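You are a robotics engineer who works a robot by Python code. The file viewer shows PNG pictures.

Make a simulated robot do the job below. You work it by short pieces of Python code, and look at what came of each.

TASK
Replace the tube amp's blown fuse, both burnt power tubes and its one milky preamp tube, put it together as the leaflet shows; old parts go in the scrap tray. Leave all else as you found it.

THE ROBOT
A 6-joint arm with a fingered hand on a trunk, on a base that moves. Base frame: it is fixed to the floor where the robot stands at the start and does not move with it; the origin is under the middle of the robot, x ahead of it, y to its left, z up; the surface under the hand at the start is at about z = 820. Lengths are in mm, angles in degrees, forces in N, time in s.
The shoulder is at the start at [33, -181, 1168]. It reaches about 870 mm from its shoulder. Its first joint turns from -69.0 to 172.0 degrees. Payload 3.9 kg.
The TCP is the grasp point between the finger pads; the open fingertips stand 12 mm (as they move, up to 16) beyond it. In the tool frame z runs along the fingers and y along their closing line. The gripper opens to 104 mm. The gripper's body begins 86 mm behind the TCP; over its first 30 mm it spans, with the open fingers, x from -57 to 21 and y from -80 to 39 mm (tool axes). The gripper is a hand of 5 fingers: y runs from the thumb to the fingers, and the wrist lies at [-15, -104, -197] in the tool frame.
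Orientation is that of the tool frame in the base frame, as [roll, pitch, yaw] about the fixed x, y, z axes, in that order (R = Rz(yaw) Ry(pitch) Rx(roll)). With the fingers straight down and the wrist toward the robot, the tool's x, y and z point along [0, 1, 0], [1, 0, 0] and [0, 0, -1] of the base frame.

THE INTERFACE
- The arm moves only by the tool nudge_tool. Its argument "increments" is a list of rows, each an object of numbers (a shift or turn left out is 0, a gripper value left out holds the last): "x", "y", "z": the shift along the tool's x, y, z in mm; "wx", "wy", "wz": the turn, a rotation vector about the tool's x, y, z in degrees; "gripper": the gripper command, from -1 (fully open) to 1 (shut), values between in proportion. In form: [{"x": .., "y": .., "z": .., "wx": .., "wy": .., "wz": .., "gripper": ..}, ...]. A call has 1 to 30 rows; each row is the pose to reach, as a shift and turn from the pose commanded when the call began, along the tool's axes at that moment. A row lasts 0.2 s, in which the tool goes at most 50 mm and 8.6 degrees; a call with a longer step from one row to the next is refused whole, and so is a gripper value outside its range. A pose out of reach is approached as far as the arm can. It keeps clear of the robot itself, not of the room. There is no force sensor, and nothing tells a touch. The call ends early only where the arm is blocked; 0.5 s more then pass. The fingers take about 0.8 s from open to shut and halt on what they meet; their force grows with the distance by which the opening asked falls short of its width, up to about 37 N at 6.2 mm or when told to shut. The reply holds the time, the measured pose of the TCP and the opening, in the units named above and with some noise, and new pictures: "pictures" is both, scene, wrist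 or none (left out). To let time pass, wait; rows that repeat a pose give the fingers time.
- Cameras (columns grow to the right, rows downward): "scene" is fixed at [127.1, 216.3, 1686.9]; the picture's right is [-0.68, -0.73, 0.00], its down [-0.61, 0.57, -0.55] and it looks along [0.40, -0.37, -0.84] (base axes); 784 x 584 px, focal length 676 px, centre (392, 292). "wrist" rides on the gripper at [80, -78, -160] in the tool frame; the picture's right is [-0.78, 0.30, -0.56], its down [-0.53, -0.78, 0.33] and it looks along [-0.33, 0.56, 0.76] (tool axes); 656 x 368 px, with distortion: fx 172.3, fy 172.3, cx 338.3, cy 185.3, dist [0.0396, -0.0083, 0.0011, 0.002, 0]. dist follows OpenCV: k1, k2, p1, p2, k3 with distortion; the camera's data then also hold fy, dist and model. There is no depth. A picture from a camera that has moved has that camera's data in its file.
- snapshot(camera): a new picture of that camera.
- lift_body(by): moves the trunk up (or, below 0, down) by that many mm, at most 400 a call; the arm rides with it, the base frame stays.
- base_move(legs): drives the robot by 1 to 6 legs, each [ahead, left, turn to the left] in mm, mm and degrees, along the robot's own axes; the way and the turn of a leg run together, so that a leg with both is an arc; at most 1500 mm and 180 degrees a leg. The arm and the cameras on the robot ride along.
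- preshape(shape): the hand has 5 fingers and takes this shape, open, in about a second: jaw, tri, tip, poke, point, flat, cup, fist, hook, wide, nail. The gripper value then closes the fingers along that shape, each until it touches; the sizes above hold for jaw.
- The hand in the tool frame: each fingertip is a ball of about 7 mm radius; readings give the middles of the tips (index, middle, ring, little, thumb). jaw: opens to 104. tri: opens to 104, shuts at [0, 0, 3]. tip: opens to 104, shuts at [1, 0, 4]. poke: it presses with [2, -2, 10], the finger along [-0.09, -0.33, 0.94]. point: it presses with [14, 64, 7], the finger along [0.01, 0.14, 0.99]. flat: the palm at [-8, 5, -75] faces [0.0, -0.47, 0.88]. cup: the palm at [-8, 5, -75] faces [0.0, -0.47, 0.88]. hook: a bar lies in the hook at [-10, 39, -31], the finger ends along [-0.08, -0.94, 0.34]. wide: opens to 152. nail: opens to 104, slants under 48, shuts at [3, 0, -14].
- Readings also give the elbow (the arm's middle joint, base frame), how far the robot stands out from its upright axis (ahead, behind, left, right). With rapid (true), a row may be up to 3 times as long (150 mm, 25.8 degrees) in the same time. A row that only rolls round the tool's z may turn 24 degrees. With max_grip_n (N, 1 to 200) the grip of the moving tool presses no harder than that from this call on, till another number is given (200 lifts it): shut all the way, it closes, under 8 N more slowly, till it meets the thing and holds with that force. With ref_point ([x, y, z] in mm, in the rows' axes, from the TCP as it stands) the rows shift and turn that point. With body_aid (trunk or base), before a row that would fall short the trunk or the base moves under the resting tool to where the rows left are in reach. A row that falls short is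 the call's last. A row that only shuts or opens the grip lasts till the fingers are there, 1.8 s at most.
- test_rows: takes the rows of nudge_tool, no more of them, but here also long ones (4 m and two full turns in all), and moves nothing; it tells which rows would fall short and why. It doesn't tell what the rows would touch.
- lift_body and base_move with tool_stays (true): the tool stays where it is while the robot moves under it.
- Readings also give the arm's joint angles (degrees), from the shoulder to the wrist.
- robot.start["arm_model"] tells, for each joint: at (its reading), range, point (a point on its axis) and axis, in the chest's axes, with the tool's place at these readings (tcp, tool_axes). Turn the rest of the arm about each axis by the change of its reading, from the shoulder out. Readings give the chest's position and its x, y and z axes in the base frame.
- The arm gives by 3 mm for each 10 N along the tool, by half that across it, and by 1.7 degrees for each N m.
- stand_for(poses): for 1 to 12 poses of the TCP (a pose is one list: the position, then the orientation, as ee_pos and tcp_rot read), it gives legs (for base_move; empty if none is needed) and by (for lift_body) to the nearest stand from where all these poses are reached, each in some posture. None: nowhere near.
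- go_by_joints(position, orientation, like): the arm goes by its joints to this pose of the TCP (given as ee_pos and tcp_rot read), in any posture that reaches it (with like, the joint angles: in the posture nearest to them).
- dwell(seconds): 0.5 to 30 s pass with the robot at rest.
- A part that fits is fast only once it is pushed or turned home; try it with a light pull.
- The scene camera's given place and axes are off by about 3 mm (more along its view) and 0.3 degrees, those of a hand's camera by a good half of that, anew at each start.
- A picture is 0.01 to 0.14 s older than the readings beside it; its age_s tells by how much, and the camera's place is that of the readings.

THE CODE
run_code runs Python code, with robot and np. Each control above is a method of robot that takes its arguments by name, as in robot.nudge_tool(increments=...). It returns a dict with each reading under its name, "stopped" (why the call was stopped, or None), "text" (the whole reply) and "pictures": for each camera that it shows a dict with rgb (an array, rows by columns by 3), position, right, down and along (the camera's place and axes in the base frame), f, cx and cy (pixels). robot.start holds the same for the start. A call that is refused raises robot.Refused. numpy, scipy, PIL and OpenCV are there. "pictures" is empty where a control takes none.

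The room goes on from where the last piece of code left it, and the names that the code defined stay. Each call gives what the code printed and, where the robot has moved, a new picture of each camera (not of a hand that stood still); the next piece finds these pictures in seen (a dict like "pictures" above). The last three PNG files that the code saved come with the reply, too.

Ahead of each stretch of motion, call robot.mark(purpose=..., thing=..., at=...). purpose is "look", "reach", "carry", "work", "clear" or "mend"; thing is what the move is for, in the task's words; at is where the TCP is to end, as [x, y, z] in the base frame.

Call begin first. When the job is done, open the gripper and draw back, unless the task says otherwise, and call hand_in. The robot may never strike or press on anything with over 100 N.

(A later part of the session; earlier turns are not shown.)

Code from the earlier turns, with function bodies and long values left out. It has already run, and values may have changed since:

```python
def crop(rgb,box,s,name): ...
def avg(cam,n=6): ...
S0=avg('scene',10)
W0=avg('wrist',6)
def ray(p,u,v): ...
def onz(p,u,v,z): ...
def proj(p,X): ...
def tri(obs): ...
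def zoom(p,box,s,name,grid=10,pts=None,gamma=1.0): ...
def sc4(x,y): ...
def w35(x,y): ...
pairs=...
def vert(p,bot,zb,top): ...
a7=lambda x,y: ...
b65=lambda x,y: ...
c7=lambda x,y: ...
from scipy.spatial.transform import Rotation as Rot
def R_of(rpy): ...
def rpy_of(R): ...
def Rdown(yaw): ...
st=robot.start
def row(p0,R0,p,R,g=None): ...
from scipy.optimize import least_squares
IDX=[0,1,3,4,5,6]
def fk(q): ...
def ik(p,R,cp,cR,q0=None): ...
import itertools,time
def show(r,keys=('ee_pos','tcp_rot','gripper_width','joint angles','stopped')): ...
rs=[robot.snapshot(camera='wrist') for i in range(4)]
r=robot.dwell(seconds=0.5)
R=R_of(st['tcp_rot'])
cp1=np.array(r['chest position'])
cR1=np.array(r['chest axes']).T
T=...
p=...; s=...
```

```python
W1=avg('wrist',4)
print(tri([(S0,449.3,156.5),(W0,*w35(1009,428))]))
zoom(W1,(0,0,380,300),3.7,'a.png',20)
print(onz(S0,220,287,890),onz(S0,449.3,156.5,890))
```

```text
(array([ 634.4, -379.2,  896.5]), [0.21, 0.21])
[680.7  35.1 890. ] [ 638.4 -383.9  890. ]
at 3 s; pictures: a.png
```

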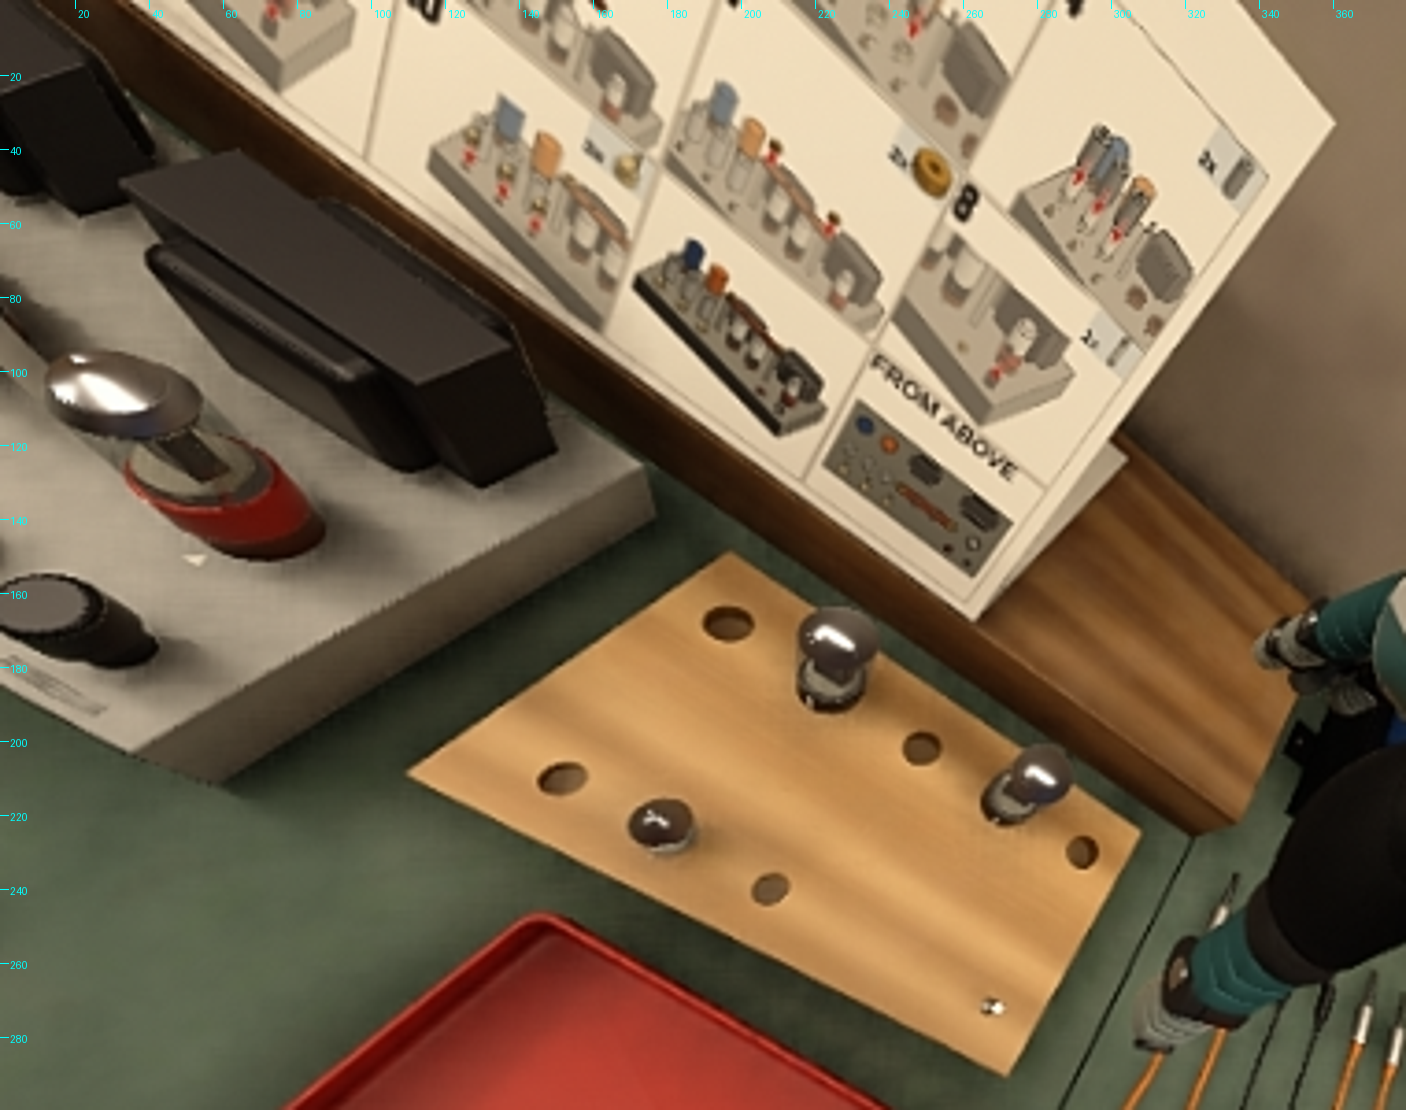

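```python
o,d=ray(W1,360.5,33);n=np.array([.0995,.995,0]);P=np.array([634.4,-379.2,896.5])
top=o+d*np.dot(P-o,n)/np.dot(d,n);print('leaflet top right',top)
xl=P[0]+(top[0]-P[0])*(1100-P[2])/(top[2]-P[2]);print('leaflet x at z=1100',xl)
if xl>690:
    r=robot.base_move(legs=[[8,140,7]]);print(r['text'])
    r=robot.preshape(shape='tri');print(r['text'])
```

```text
leaflet top right [ 768.4 -392.6 1159.6]
leaflet x at z=1100 738.0787296576631
clock: 5.0
ee_pos: [580.6, -265.2, 1104.3]
tcp_rot: [179.8, 0.1, 97.2]
gripper_width: 103.8
shape: jaw
fingertips: [[5.5, 57.7, 3.5], [-11.1, 58.9, 3.8], [-28.2, 59.1, -0.3], [-43.2, 57.1, -19.2], [0.1, -58.9, 2.4]]
joint angles: [30.0, 46.4, 0.0, 93.7, 46.0, -85.3, 2.6]
elbow: [199.6, -255.3, 1153.9]
trunk travel left (down, up): [-441.0, 16.0]
robot x, y, heading: [-2.9, 142.6, 7.1]
stands out: [602.0, 289.0, 285.0, 541.0]
chest position: [-29.1, 137.8, 1338.5]
chest axes: [[0.9922, 0.1243, -0.0022], [-0.1243, 0.9922, 0.0023], [0.0024, -0.002, 1.0]]
clock: 5.9
ee_pos: [580.0, -266.8, 1102.5]
tcp_rot: [179.9, -0.2, 97.1]
gripper_width: 102.2
shape: tri
fingertips: [[8.0, 57.3, 3.8], [-9.3, 59.5, 4.1], [-25.4, -7.7, -50.2], [-36.2, -10.3, -55.5], [0.1, -58.9, 2.4]]
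joint angles: [30.0, 46.3, 0.0, 93.5, 45.9, -85.3, 2.5]
elbow: [199.6, -255.3, 1153.9]
trunk travel left (down, up): [-441.0, 16.0]
robot x, y, heading: [-2.9, 142.5, 7.1]
stands out: [602.0, 289.0, 285.0, 543.0]
chest position: [-30.0, 135.5, 1338.3]
chest axes: [[0.9923, 0.1241, -0.002], [-0.1241, 0.9923, 0.0038], [0.0024, -0.0036, 1.0]]
at 6 s; pictures: scene, wrist
```

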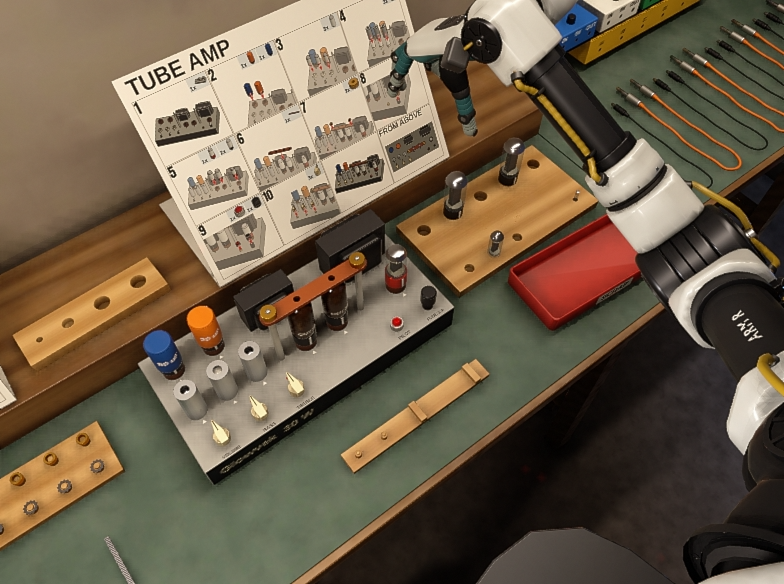

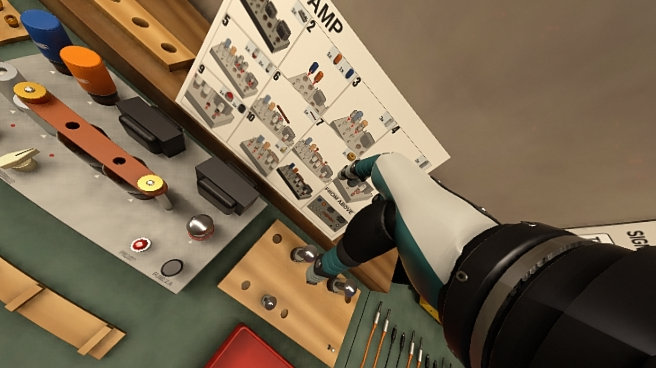

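```python
VIEWS={}
def view(name,n=3,scene=True):
    r=robot.dwell(seconds=0.5) if name is None else None
    w=avg('wrist',n)
    VIEWS[name]=dict(w=w)
    if scene: VIEWS[name]['s']=avg('scene',n)
    return w
r=robot.dwell(seconds=0.5);show(r)
W2=view('W2')
zoom(W2,(0,60,260,310),5.5,'a.png',10)
zoom(W2,(200,200,380,368),8,'b.png',10)
zoom(W2,(170,0,440,250),5.5,'c.png',0)
```

```text
ee_pos: [580.0, -266.8, 1102.5] | tcp_rot: [180.0, -0.1, 97.1] | gripper_width: 102.2 | joint angles: [30.1, 46.3, 0.0, 93.5, 45.9, -85.4, 2.5] | stopped: None
at 6 s; pictures: scene, wrist, a.png, b.png, c.png
```

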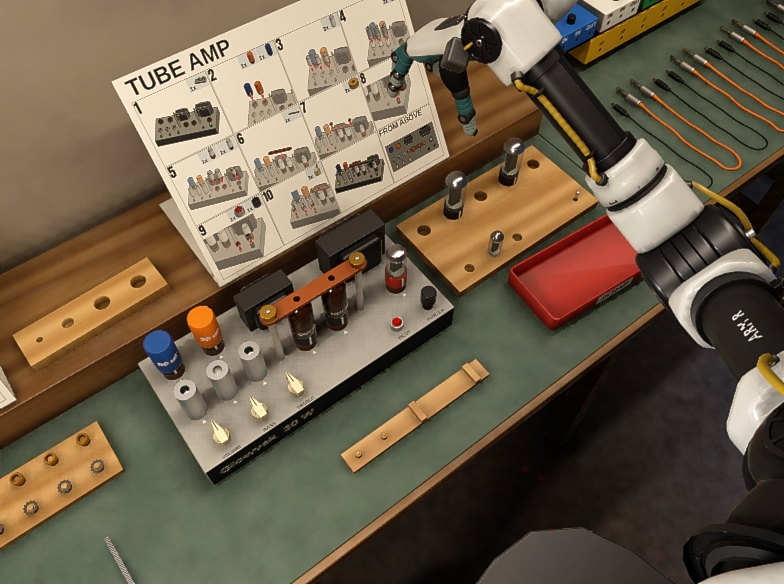

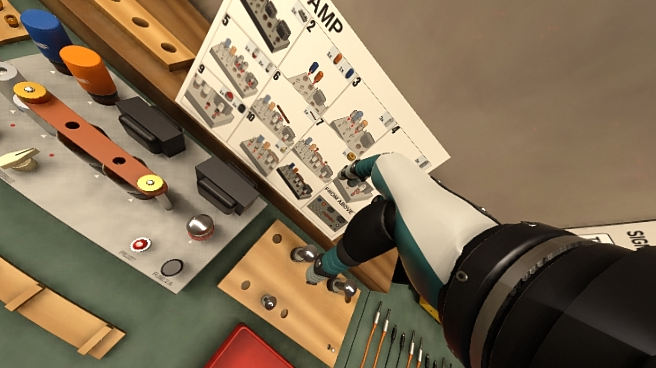

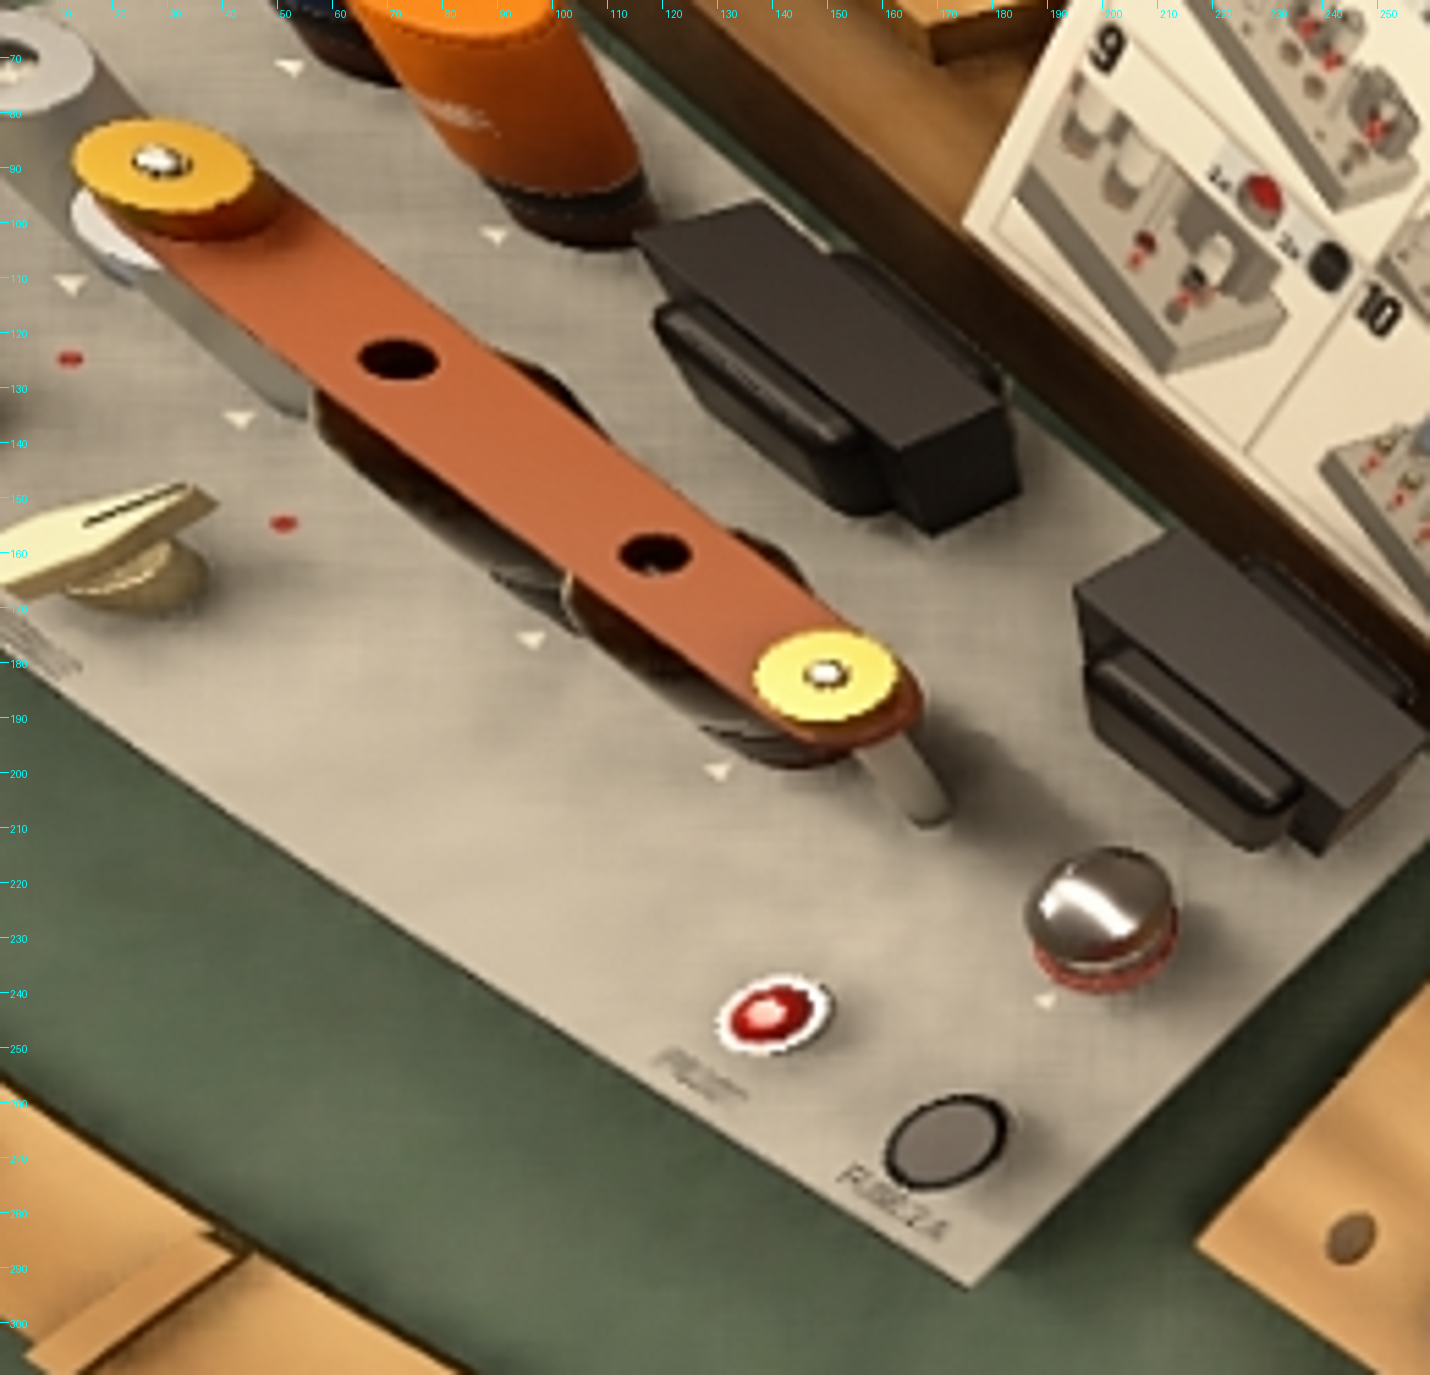

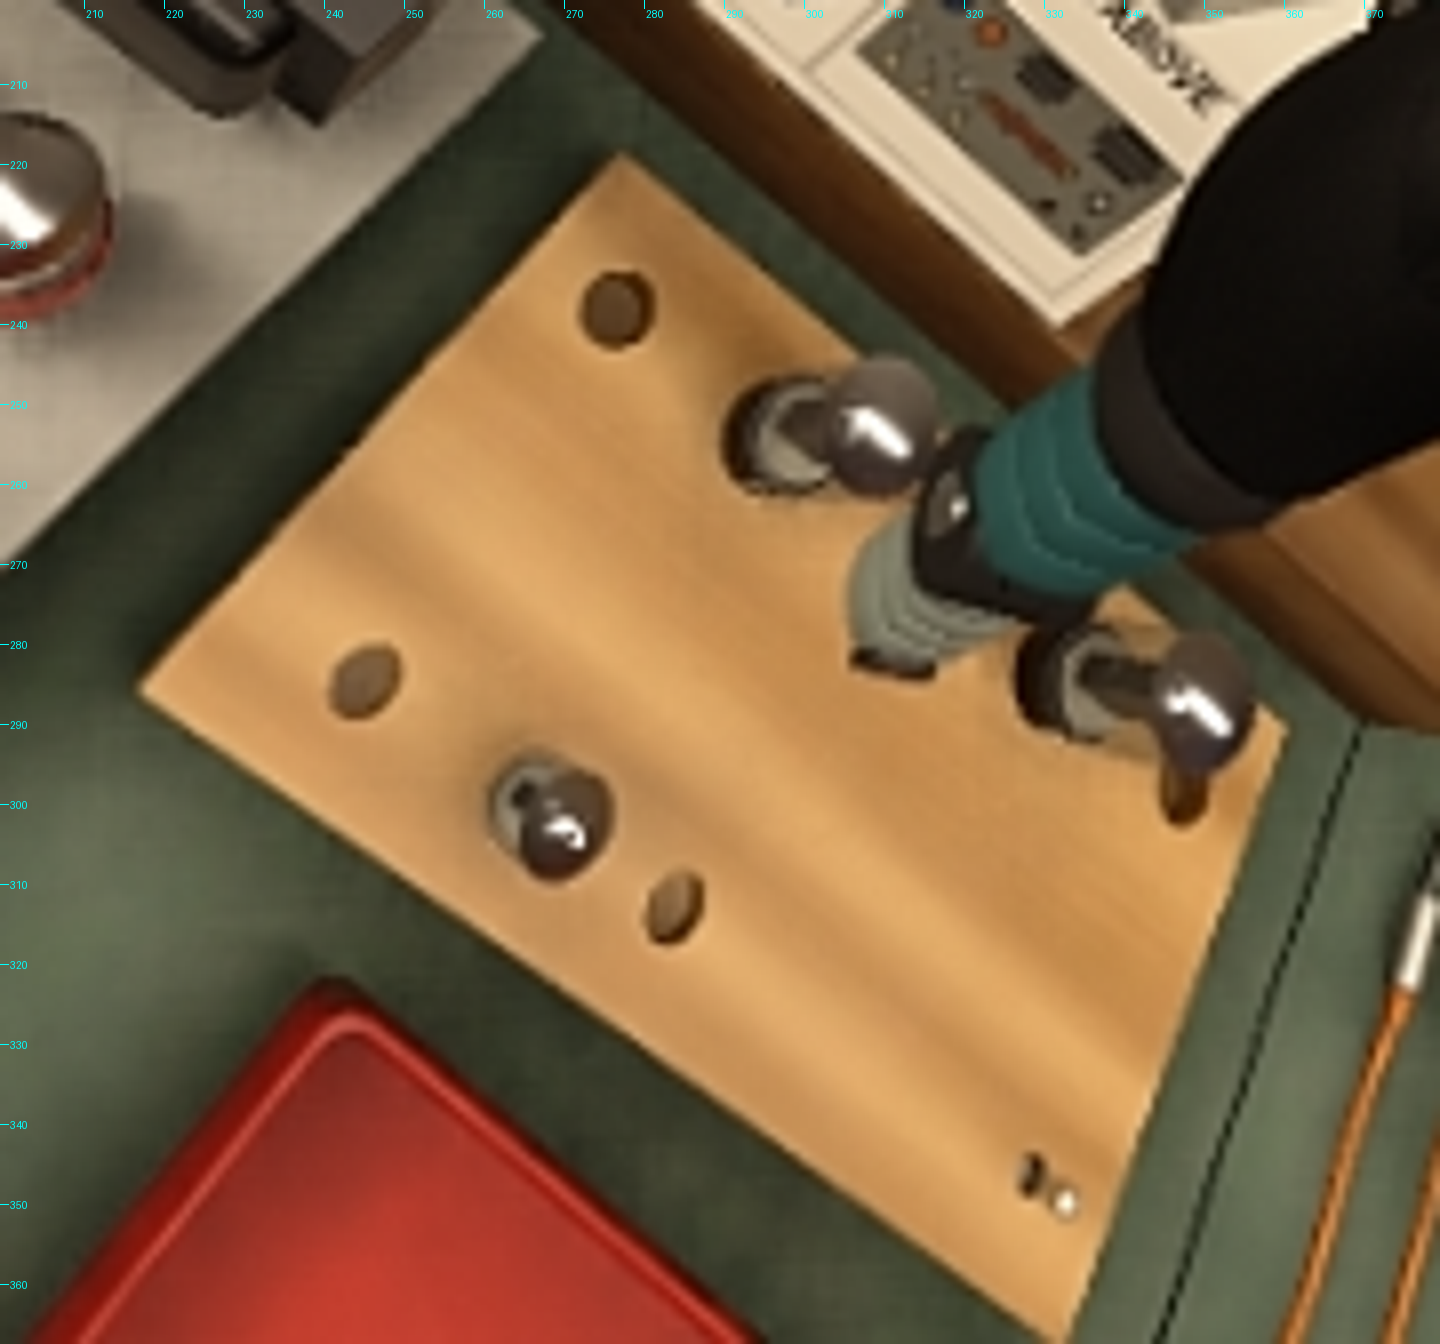

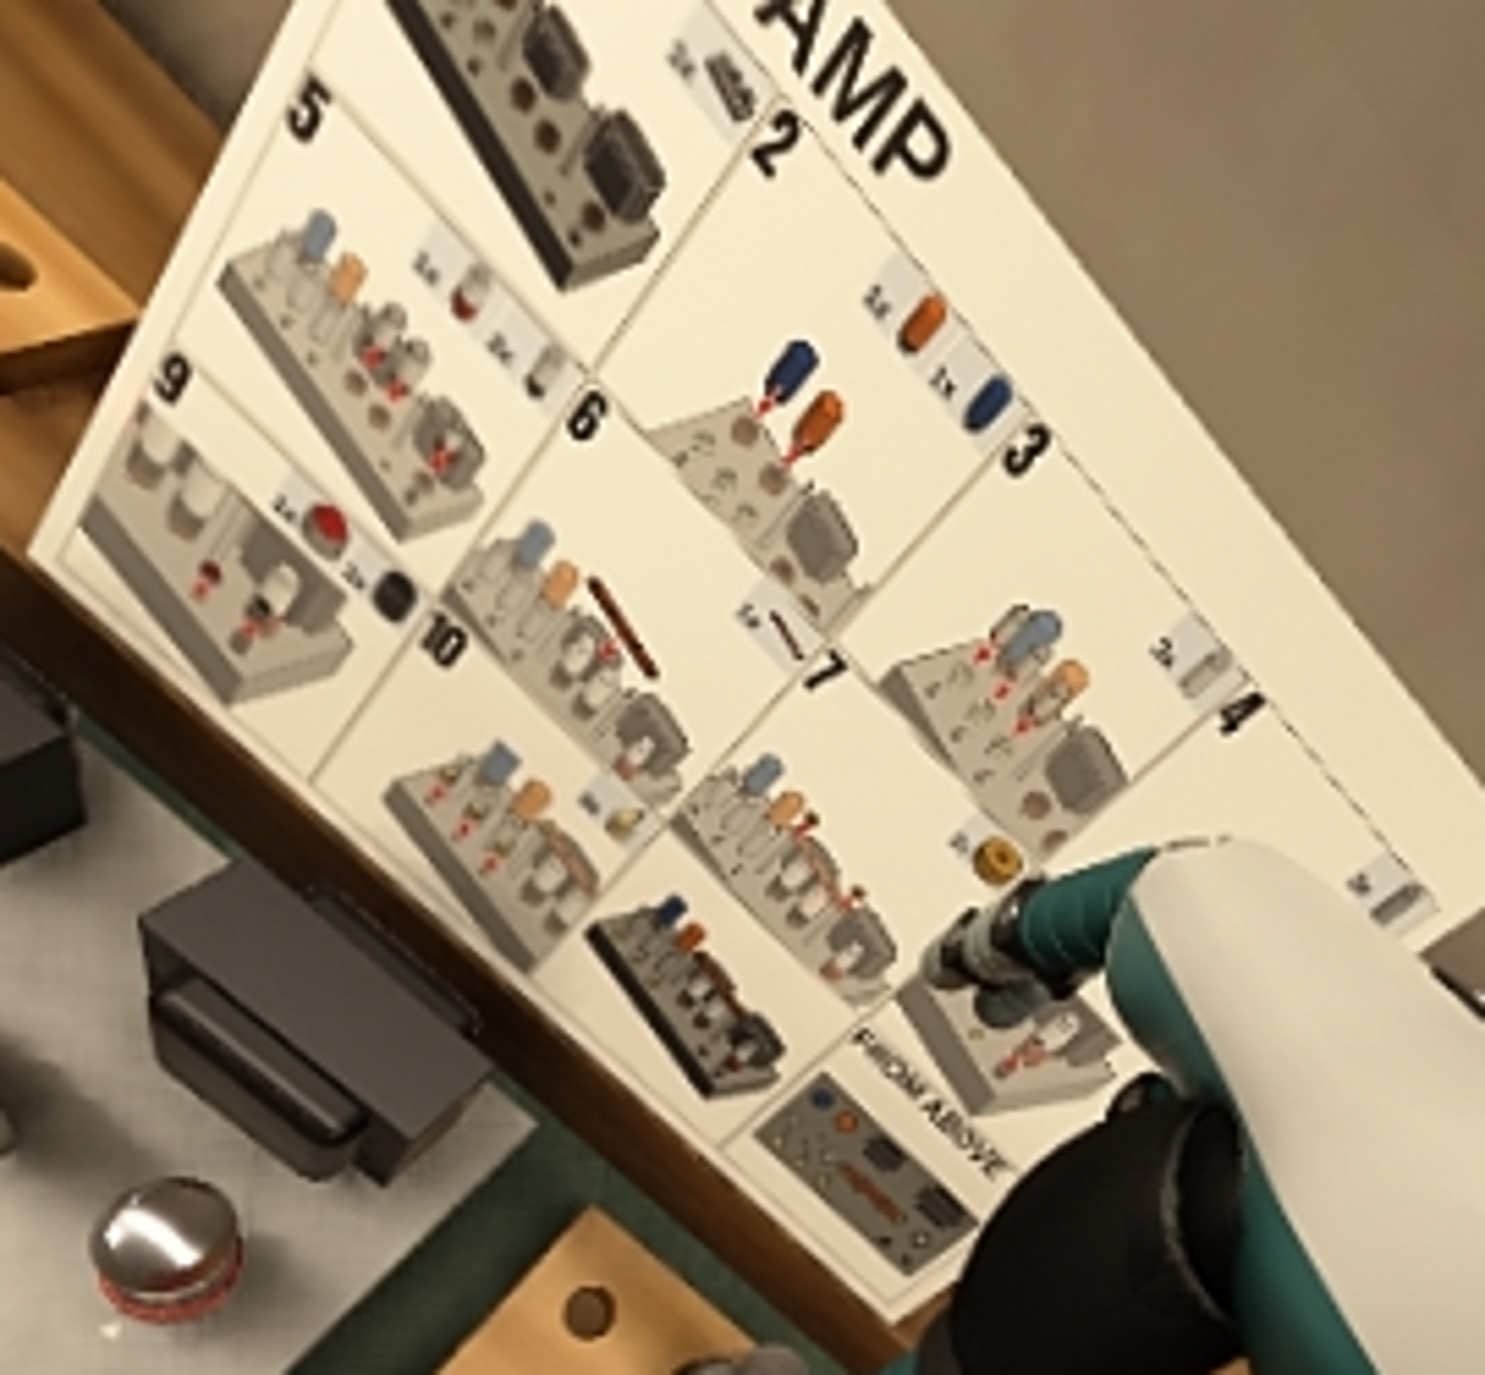

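```python
CAM={'S':S0,'W0':W0,'W1':W1,'W2':W2}
OBS=[]
def add(cam,x0,y0,s,d):
    for k,(x,y) in d.items(): OBS.append((cam,k,x0+x/s-.5,y0+y/s-.5))
add('S',380,110,4,{k:v[0] for k,v in pairs.items()})
add('W0',0,0,3.5,{k:v[1] for k,v in pairs.items()})
add('W0',0,0,3.5,{'cBR':(526,144),'cBRb':(558,262),'leafBR':(1009,428),'tr2f':(256,125),'tr2b':(390,97)})
add('S',230,200,6.5,{'nutL':(246,725),'nutR':(826,379),'hole1':(433,643),'hole2':(659,507),'mT1':(549,990),'mT2':(752,860),'mR':(1133,617),'cFR':(1457,692),'cFRb':(1443,808),'captop':(1291,598),'tr2tf':(1006,152),'tr2tb':(914,60),'tr2tl':(646,370),'tr1tf':(403,543),'tr1tb':(331,449),'tr1tl':(97,727)})
add('S',130,290,7,{'mP2':(736,785),'mP3':(943,653),'mP1':(521,921),'mO':(640,468),'sh2':(611,560),'sh1':(383,700),'sh3':(832,423),'cFL':(531,1281),'cBL':(55,517)})
add('S',330,340,7,{'stFR':(1117,234),'stBR':(1020,131),'stBL':(76,803),'stFL':(168,925)})
OBS.append(('S','leafBR',449.3,156.5))
add('W1',0,0,3.7,{'bBL':(730,549),'bFL':(406,773),'bFR':(1006,1078),'bBR':(1142,832),'h1':(728,623),'h3':(922,748),'h5':(1082,852),'s1':(562,778),'s3':(770,889),'cBR':(641,463),'cBRb':(656,516),'cFR':(130,752),'cFRb':(220,785),'mR':(195,559),'leafBR':(975,622),'tr2f':(481,487),'tr2b':(558,450),'tr2tf':(416,387),'tr2tb':(519,339),'tr2tl':(120,183),'fusetop':(990,1007)})
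add('W2',0,60,5.5,{'nutL':(162,163),'nutR':(826,675),'hole1':(398,359),'hole2':(655,554),'mT1':(531,638),'mT2':(718,770),'mR':(1046,1000),'cFR':(972,1289),'captop':(946,1142),'mP3':(239,418),'mP2':(70,284),'mO':(496,235),'tr1tf':(899,451),'tr1tb':(1002,392),'tr1tl':(634,235),'tr2tl':(1073,591),'tr2tf':(1345,813),'tr2f':(1319,857)})
add('W2',200,200,8,{'bBL':(622,150),'bFL':(137,689),'bBR':(1289,731),'h1':(617,310),'s1':(365,682),'s3':(675,908),'cBR':(545,34),'leafBR':(1056,329),'fusetop':(1065,1201),'fusehole':(1033,1176)})
def corr(p,dt,dw,dt2=np.zeros(3),dw2=np.zeros(3)):
    Rc=np.array([p['right'],p['down'],p['along']],float).T
    u,_,vt=np.linalg.svd(Rc);Rc=u@vt
    Rn=Rot.from_rotvec(np.radians(dw2)).as_matrix()@Rc@Rot.from_rotvec(np.radians(dw)).as_matrix()
    q=dict(p);q['position']=np.array(p['position'])+Rc@dt+dt2;q['right'],q['down'],q['along']=Rn.T
    return q
def bundle(verbose=True,planes=()):
    global CS,CW,PTS,CC
    names=sorted({k for c,k,_,_ in OBS if sum(1 for o in OBS if o[1]==k)>1})
    ws=[c for c in CAM if c!='S']
    X0=np.array([tri([(CAM[c],u,v) for c,k,u,v in OBS if k==n])[0] for n in names])
    by={c:[(names.index(k),u,v) for cc,k,u,v in OBS if cc==c and k in names] for c in CAM}
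    def cams(x):
        C={'S':corr(CAM['S'],x[0:3],x[3:6])}
        for i,c in enumerate(ws): C[c]=corr(CAM[c],x[6:9],x[9:12],x[12+6*i:15+6*i],x[15+6*i:18+6*i])
        return C
    n0=12+6*len(ws)
    sig=np.r_[3,3,5,.3,.3,.3,1.7,1.7,2.5,.25,.25,.25,np.tile([.4,.4,.4,.08,.08,.08],len(ws))]
    def f(x):
        C=cams(x);X=x[n0:].reshape(-1,3);res=[x[:n0]/sig]
        for c in CAM:
            if not by[c]: continue
            a=np.array(by[c]);res.append(((np.atleast_2d(proj(C[c],X[a[:,0].astype(int)]))-a[:,1:])/.3).ravel())
        for pl in planes:
            z=X[[names.index(k) for k in pl if k in names],2];res.append((z-z.mean())/.2)
        return np.concatenate(res)
    s=least_squares(f,np.r_[np.zeros(n0),X0.ravel()],loss='soft_l1',f_scale=2,max_nfev=30)
    x=s.x;CS=x[:6];CW=x[6:12];CC=cams(x);PTS=dict(zip(names,x[n0:].reshape(-1,3)))
    cov=np.linalg.inv(s.jac.T@s.jac);sd=np.sqrt(np.diag(cov))
    with np.printoptions(precision=2):
        print('scene',CS,'wrist',CW,'+-',sd[6:12],'rms',np.sqrt(np.mean(s.fun**2)))
        for c,k,u,v in OBS:
            if k in PTS:
                e=proj(CC[c],PTS[k])-[u,v]
                if np.linalg.norm(e)>.8: print('  big',c,k,e)
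    if verbose: print({k:np.round(v,1).tolist() for k,v in PTS.items()})
PL=[('bBL','bFL','bFR','bBR','h1','h3','h5','s1','s3'),('cBR','cFR','cFL','cBL','mT1','mT2','mR','mP1','mP2','mP3','mO','tr2f','tr2b'),('hole1','hole2'),('nutL','nutR')]
bundle(planes=PL)
```

```text
scene [ 0.7  -1.07 -6.34 -0.24 -0.26 -0.16] wrist [-0.04  0.48  1.55  0.09 -0.25 -0.03] +- [1.55 1.58 2.48 0.12 0.14 0.14] rms 0.781445394721663
  big S tr2tf [0.35 0.85]
  big S tr2tb [-0.52 -0.7 ]
  big W1 tr2tb [-0.33  1.42]
  big W1 fusetop [1.41 0.28]
  big W2 tr1tb [-0.25  1.17]
{'bBL': [625.9, -248.4, 834.3], 'bBR': [596.7, -546.2, 834.4], 'bFL': [467.6, -233.2, 834.3], 'bFR': [438.6, -530.5, 834.4], 'cBR': [628.5, -207.6, 870.5], 'cBRb': [626.2, -209.3, 825.0], 'cFR': [441.2, -190.2, 870.5], 'cFRb': [440.9, -190.1, 820.0], 'captop': [467.8, -162.7, 906.6], 'fusehole': [465.8, -503.7, 835.0], 'fusetop': [465.6, -502.4, 854.7], 'h1': [588.8, -274.1, 834.5], 'h3': [577.0, -393.7, 834.4], 'h5': [565.6, -513.0, 834.4], 'hole1': [539.5, 1.5, 980.8], 'hole2': [534.3, -50.5, 980.9], 'leafBR': [639.2, -377.8, 890.7], 'mO': [599.2, 101.6, 870.5], 'mP2': [531.8, 126.6, 870.5], 'mP3': [527.4, 81.7, 870.5], 'mR': [503.7, -150.8, 870.5], 'mT1': [518.7, 3.9, 870.6], 'mT2': [513.7, -48.1, 870.6], 'nutL': [543.4, 41.3, 990.2], 'nutR': [530.2, -90.6, 990.2], 's1': [488.2, -274.5, 834.5], 's3': [478.4, -374.2, 834.4], 'tr1tb': [624.7, -28.8, 927.4], 'tr1tf': [596.4, -26.5, 924.1], 'tr1tl': [602.8, 47.9, 925.4], 'tr2b': [612.2, -183.5, 870.5], 'tr2f': [578.3, -180.3, 870.6], 'tr2tb': [613.5, -184.6, 939.7], 'tr2tf': [577.5, -181.3, 939.5], 'tr2tl': [586.9, -86.7, 938.8]}
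at 6 s; pictures: none, as the robot has not moved
```

```python
from scipy.spatial.transform import Slerp
class ST: pass
def upd(r):
    ST.r=r;ST.p=np.array(r['ee_pos'],float);ST.R=R_of(r['tcp_rot']);ST.w=r['gripper_width'];ST.q=np.array(r['joint angles'])
    ST.cp=np.array(r['chest position']);ST.cR=np.array(r['chest axes']).T;ST.tips=np.array(r['fingertips'])
def sync():
    ST.cp_=ST.p.copy();ST.cR_=ST.R.copy()   # estimate of the commanded pose
upd(r);sync();ST.g=-1.
def G(w): return float(np.clip(1-2*w/104.,-1,1))
def asR(R): return Rdown(R) if np.isscalar(R) else R
def plan(wps,v=42,w=7.5,blend=35,ramp=2.0,g=None,gspan=(0,1),vend=None):
    P=[ST.cp_]+[np.array(a[0],float) for a in wps];Rs=[ST.cR_]
    for a in wps: Rs.append(Rs[-1] if len(a)<2 or a[1] is None else asR(a[1]))
    rv=[Rot.from_matrix(R@Rs[0].T).as_rotvec(degrees=True) for R in Rs]
    X=np.array([np.r_[a,b] for a,b in zip(P,rv)])
    D=[X[0]]
    for i in range(1,len(X)-1):
        l0=max(np.linalg.norm((X[i]-X[i-1])[:3]),1e-6);l1=max(np.linalg.norm((X[i+1]-X[i])[:3]),1e-6)
        b=wps[i-1][2] if len(wps[i-1])>2 else blend
        A=X[i]+(X[i-1]-X[i])*min(.5,b/l0);B=X[i]+(X[i+1]-X[i])*min(.5,b/l1)
        D+=list(np.linspace(D[-1],A,20)[1:])
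        D+=[(1-t)**2*A+2*t*(1-t)*X[i]+t*t*B for t in np.linspace(0,1,15)[1:]]
    D+=list(np.linspace(D[-1],X[-1],30)[1:]);D=np.array(D)
    dd=np.diff(D,axis=0);c=np.maximum(np.linalg.norm(dd[:,:3],axis=1)/v,np.linalg.norm(dd[:,3:],axis=1)/w)+1e-9
    s=np.r_[0,np.cumsum(c)];L=s[-1]
    n=max(2,int(np.ceil(L+ramp)))
    t=np.linspace(0,n,n*20+1);vel=np.minimum(1,np.minimum(t/ramp+.02,(n-t)/ramp+.02));S=np.r_[0,np.cumsum((vel[1:]+vel[:-1])/2)];S=S/S[-1]*L
    out=[]
    for k in range(1,n+1):
        x=np.array([np.interp(S[k*20],s,D[:,j]) for j in range(6)])
        gg=None
        if g is not None:
            f=np.clip((k/n-gspan[0])/(gspan[1]-gspan[0]),0,1);gg=ST.g+(g-ST.g)*f
        out.append((x[:3],Rot.from_rotvec(x[3:],degrees=True).as_matrix()@Rs[0],gg))
    return out
def run(poses,test=True,quiet=False,free=True,**kw):
    if test:
        for i in range(0,len(poses),30):
            t=robot.test_rows(increments=[row(ST.cp_,ST.cR_,p,R) for p,R,g in poses[i:i+30]])['text']
            if 'fall short' in t and 'no row' not in t and 'none' not in t[:40]: print('TEST:',t[:400]);raise RuntimeError('reach')
    for i in range(0,len(poses),30):
        ch=poses[i:i+30]
        r=robot.nudge_tool(increments=[row(ST.cp_,ST.cR_,p,R,g) for p,R,g in ch],**kw)
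        upd(r);ST.cp_=ch[-1][0].copy();ST.cR_=ch[-1][1].copy()
        for p,R,g in ch:
            if g is not None: ST.g=g
        if r['stopped']: print('STOPPED',r['text']);sync();raise RuntimeError('stopped')
    if not quiet: rep()
    return r
def rep():
    with np.printoptions(precision=2):
        print('pos',ST.p,'rot',ST.r['tcp_rot'],'w',ST.w,'| err',ST.p-ST.cp_,Rot.from_matrix(ST.R@ST.cR_.T).as_rotvec(degrees=True),'| q',ST.q.round(0),'chest z',ST.cp[2])
def go(wps,**kw):
    pk={k:kw.pop(k) for k in list(kw) if k in('v','w','blend','ramp','g','gspan')}
    return run(plan(wps,**pk),**kw)
def hold(g=None,n=1,**kw):
    return run([(ST.cp_,ST.cR_,g)]*n,test=False,**kw)
def wcam(p): return corr(p,CW[:3],CW[3:])
def scam(p): return corr(p,CS[:3],CS[3:])
def chk(p,yaws):
    s='';q=ST.q
    for y in yaws:
        q,e,pts=ik(p,asR(y),ST.cp,ST.cR,q);s+=f' {y if np.isscalar(y) else ""}:'+(f'{q[IDX].round(0)}' if e<2 else 'X')
    print(p,s)
chk([468,-163,901],(90,60,40,20,0,-20,-40))
chk([468,-163,960],(90,60,40,20,0,-20,-40))
for yaw in (40,20,0):
    print(robot.test_rows(increments=[row(ST.cp_,ST.cR_,[468,-163,980],Rdown(yaw)),row(ST.cp_,ST.cR_,[468,-163,901],Rdown(yaw))])['text'])
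```

```text
[468, -163, 901]  90:[ -5.  28. 110.  18. -67.  18.] 60:[ -0.  15. 106.  -8. -77.  41.] 40:[  5.   9. 101. -22. -85.  56.] 20:[ 10.   5.  94. -30. -94.  72.] 0:[  16.    4.   85.  -34. -103.   88.] -20:[  23.    4.   76.  -32. -112.  106.] -40:X
[468, -163, 960]  90:[ -3.  35. 118.  23. -75.  23.] 60:[  3.  18. 114.  -5. -88.  40.] 40:[  8.  11. 108. -20. -95.  52.] 20:[  14.    6.  101.  -30. -102.   66.] 0:[  19.    5.   92.  -35. -111.   82.] -20:X -40:X
every row is in reach
fingertips at the last pose, as now bent (base frame): [[510.0, -202.0, 900.0], [498.0, -213.0, 899.0], [443.0, -173.0, 957.0], [433.0, -179.0, 964.0], [428.0, -116.0, 901.0]]
every row is in reach
fingertips at the last pose, as now bent (base frame): [[494.0, -214.0, 900.0], [479.0, -221.0, 899.0], [441.0, -164.0, 957.0], [430.0, -166.0, 964.0], [446.0, -106.0, 901.0]]
every row is in reach
fingertips at the last pose, as now bent (base frame): [[475.0, -220.0, 900.0], [458.0, -221.0, 899.0], [442.0, -155.0, 957.0], [431.0, -153.0, 964.0], [467.0, -102.0, 901.0]]
at 6 s; pictures: scene, wrist
```

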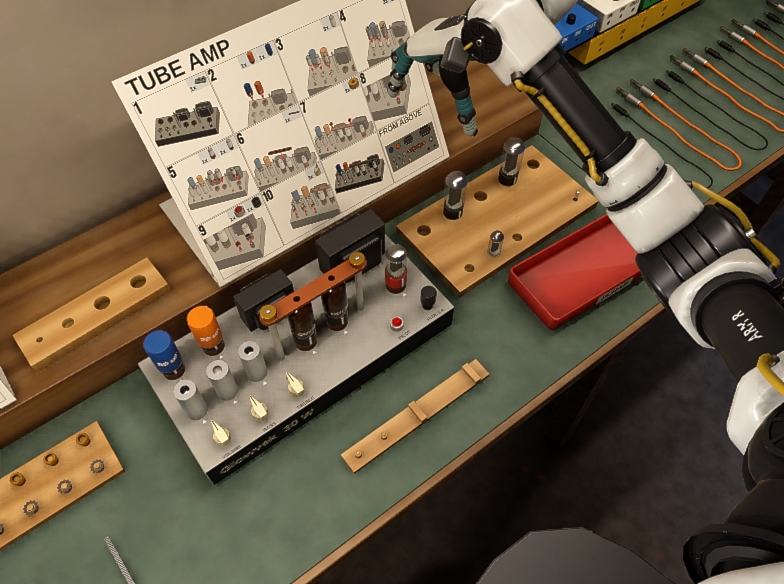

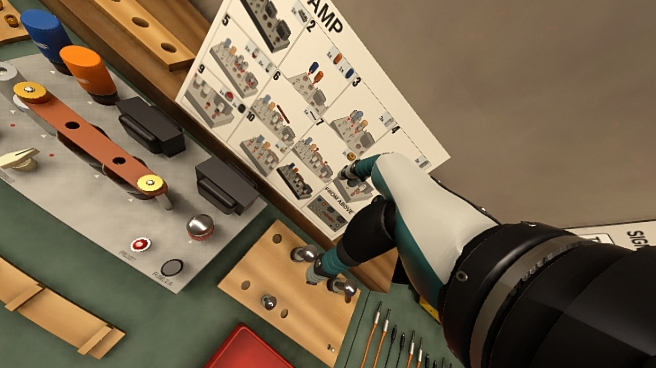

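```python
robot.mark(purpose='reach',thing='fuse cap',at=[468,-163,901])
CAP=np.array([467.8,-162.7,906.6])
go([([470,-165,1000],25),([CAP[0],CAP[1],936],25)],g=G(42),gspan=(0,.8))
print(ST.r['fingertips'])
W3=view('W3');CAM['W3']=W3
def tipspx(w):
    return proj(wcam(w),ST.p+ST.tips@ST.R.T)
zoom(W3,(240,140,400,300),8,'a.png',10,pts=np.r_[tipspx(W3),[proj(wcam(W3),CAP)]],gamma=.7)
zoom(W3,(0,0,440,368),3.4,'b.png',20,pts=proj(wcam(W3),list(PTS.values())))
```

```text
pos [ 467.  -164.8  936.5] rot [-179.9, -0.2, 25.1] w 40.6 | err [-0.8 -2.1  0.5] [ 0.18 -0.14  0.1 ] | q [ 10.   7.   0. 101. -28. -97.  64.] chest z 1337.4
[[8.7, 27.6, 4.0], [-9.5, 28.4, 3.9], [-24.2, -7.0, -54.9], [-37.0, -9.0, -61.2], [0.1, -29.1, 2.8]]
at 10 s; pictures: scene, wrist, a.png, b.png
```

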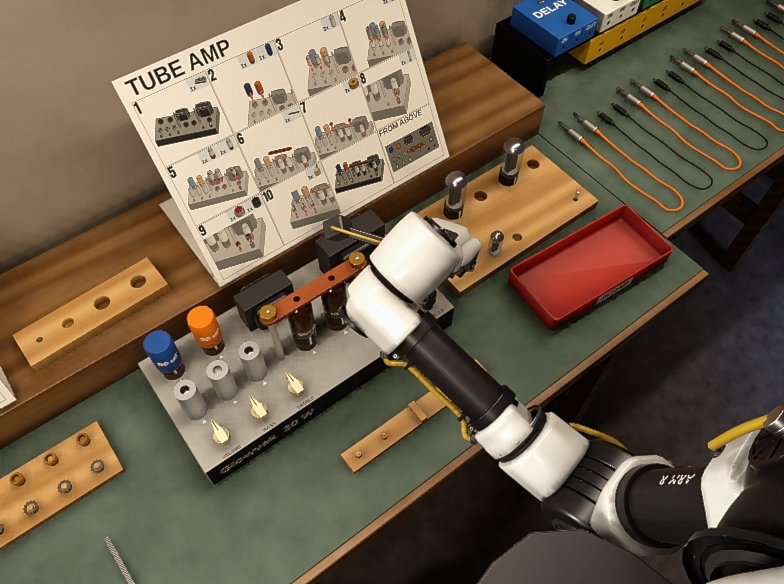

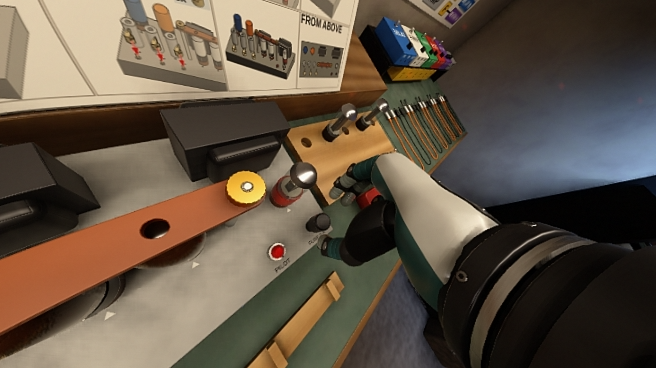

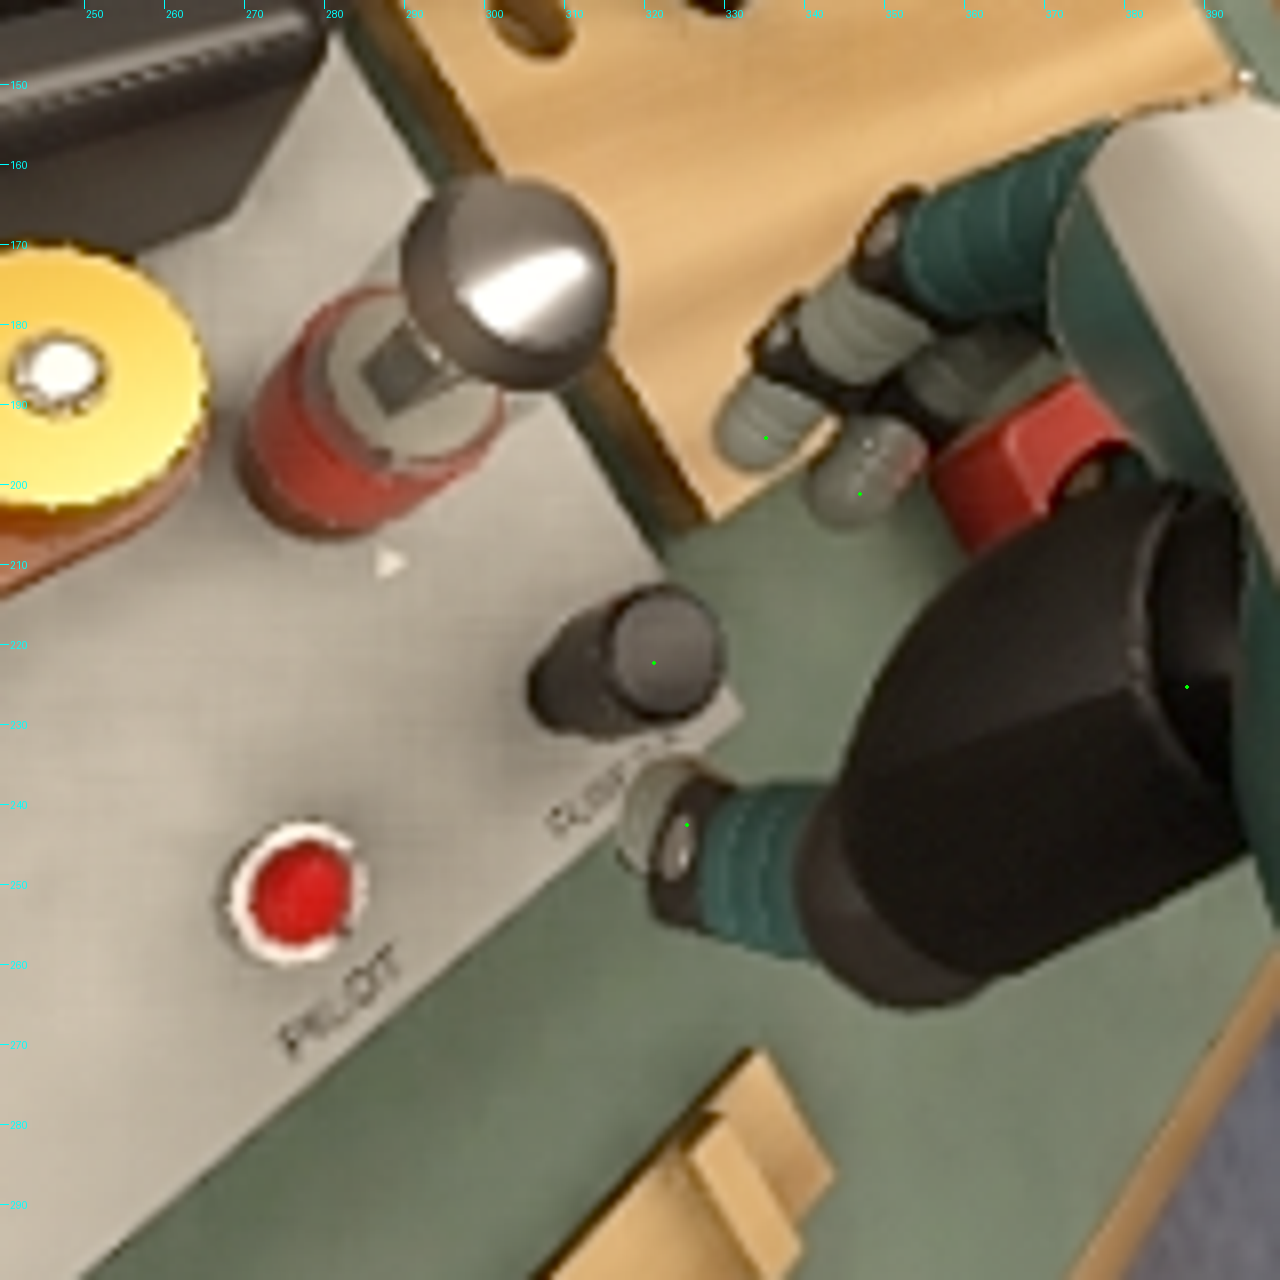

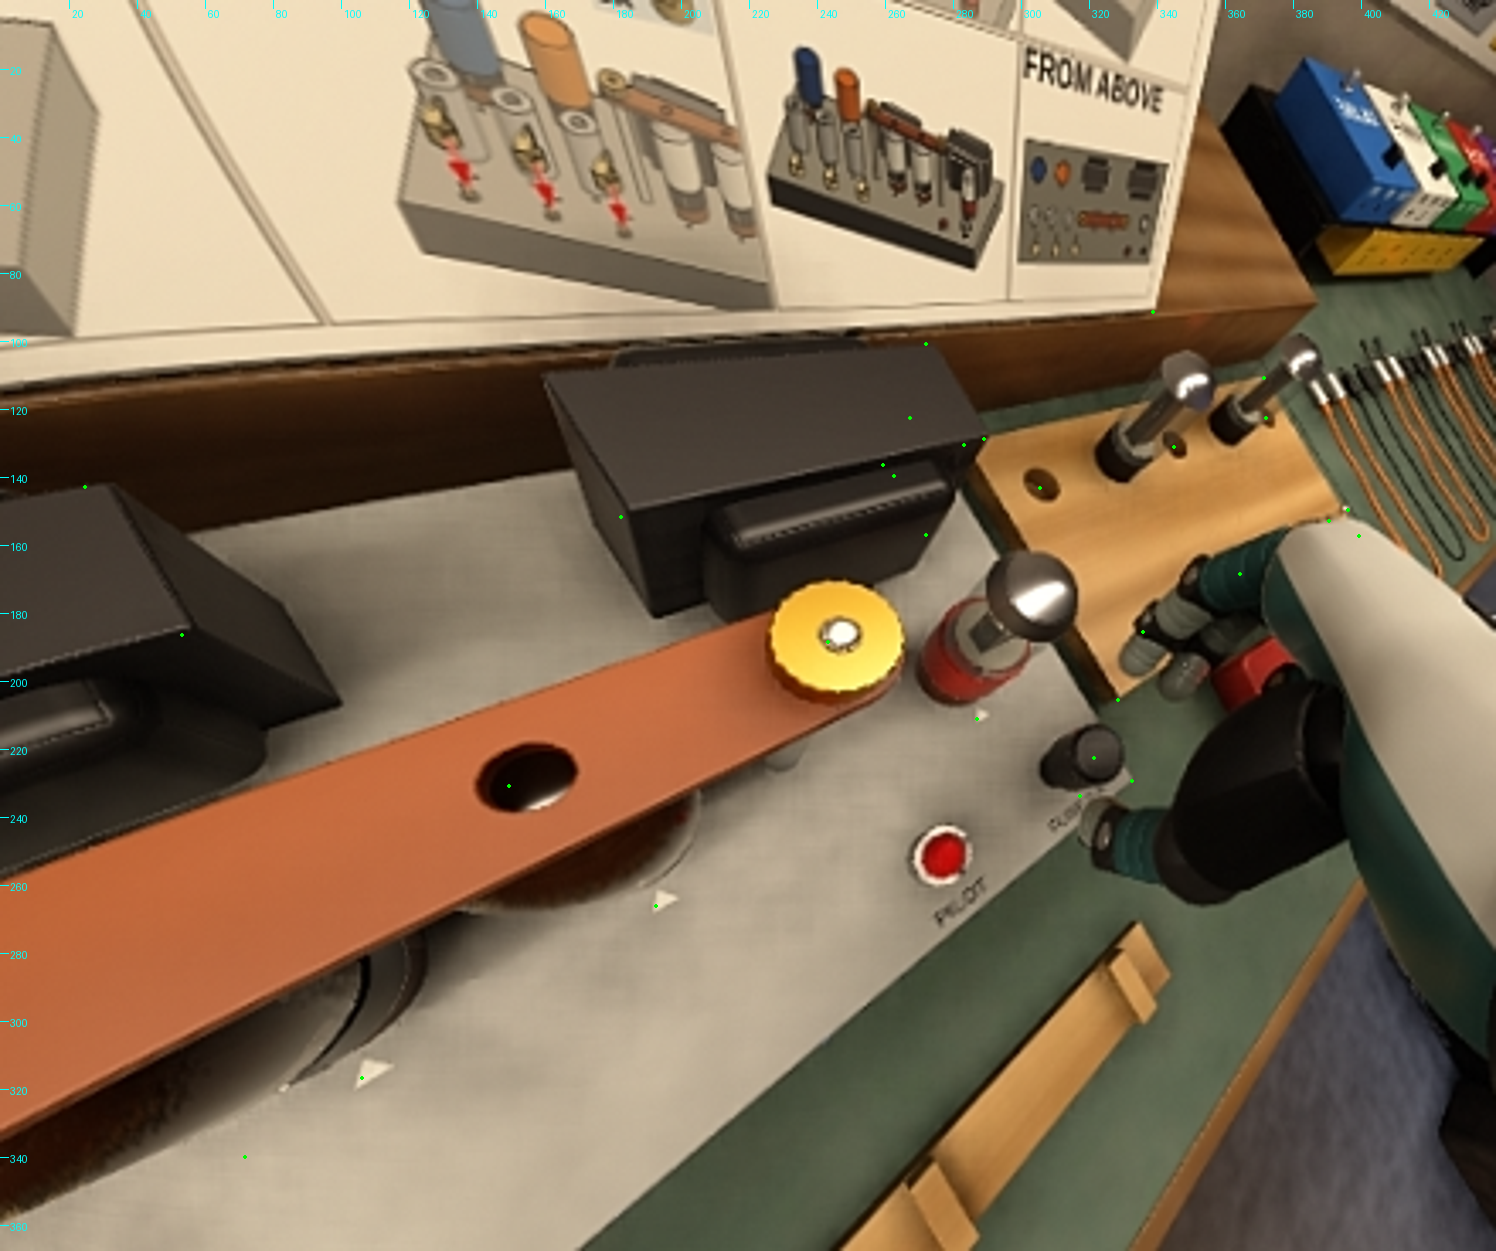

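```python
add('W3',240,140,8,{'captop':(665,651),'mR':(389,563),'cFR':(745,712),'nutR':(58,373),'bFL':(712,520),'stBR':(760,1046),'stFR':(836,1174)})
add('W3',0,0,3.4,{'hole2':(527,777),'mT2':(663,901),'mT1':(371,1074),'h1':(1041,484),'h3':(1174,445),'leafBR':(1157,310),'tr2tl':(629,511),'tr2tf':(985,436),'tr1tf':(189,628),'tr1tb':(113,483),'fusetop':(1347,509)})
OBS[:]=[o for o in OBS if o[1] not in('tr2tb',)]
bundle(planes=PL)
print('tips px',tipspx(W3)[:2],'seen',[(240+x/8-.5,140+y/8-.5) for x,y in ((760,425),(849,485))])
```

```text
scene [ 1.33 -0.78 -4.22 -0.17 -0.23 -0.09] wrist [ 0.09  1.37  0.39  0.11 -0.15  0.05] +- [1.16 0.9  1.6  0.1  0.09 0.12] rms 0.7902347195241802
  big S tr2tf [-0.03  0.96]
  big W1 fusetop [1.46 0.26]
  big W2 tr1tb [0.28 2.19]
{'bBL': [624.9, -249.1, 836.0], 'bBR': [595.5, -546.2, 836.1], 'bFL': [467.0, -233.7, 836.0], 'bFR': [437.7, -530.3, 836.1], 'cBR': [627.6, -208.3, 872.3], 'cBRb': [625.5, -210.0, 826.7], 'cFR': [440.7, -190.7, 872.2], 'cFRb': [440.5, -190.7, 821.8], 'captop': [467.1, -163.5, 908.6], 'fusehole': [464.9, -503.5, 836.7], 'fusetop': [464.7, -502.6, 855.8], 'h1': [588.0, -274.7, 836.2], 'h3': [576.1, -394.0, 836.1], 'h5': [564.5, -513.0, 836.1], 'hole1': [538.6, 0.3, 982.3], 'hole2': [533.3, -51.6, 982.3], 'leafBR': [637.5, -378.1, 893.1], 'mO': [598.3, 99.9, 872.3], 'mP2': [531.2, 124.8, 872.3], 'mP3': [526.8, 80.1, 872.3], 'mR': [503.0, -151.7, 872.3], 'mT1': [517.8, 2.7, 872.3], 'mT2': [513.0, -49.2, 872.3], 'nutL': [542.5, 39.9, 991.6], 'nutR': [529.2, -91.7, 991.7], 's1': [487.5, -275.0, 836.1], 's3': [477.6, -374.5, 836.1], 'stBR': [375.8, -173.6, 825.3], 'stFR': [346.1, -170.4, 826.3], 'tr1tb': [623.2, -31.2, 928.0], 'tr1tf': [595.6, -27.4, 926.1], 'tr1tl': [601.8, 46.3, 927.1], 'tr2b': [611.4, -184.3, 872.3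], 'tr2f': [577.5, -181.2, 872.3], 'tr2tf': [576.9, -181.8, 940.5], 'tr2tl': [586.1, -87.7, 940.5]}
tips px [[334.9 193.5]
 [346.5 200.5]] seen [(334.5, 192.625), (345.625, 200.125)]
at 10 s; pictures: none, as the robot has not moved
```

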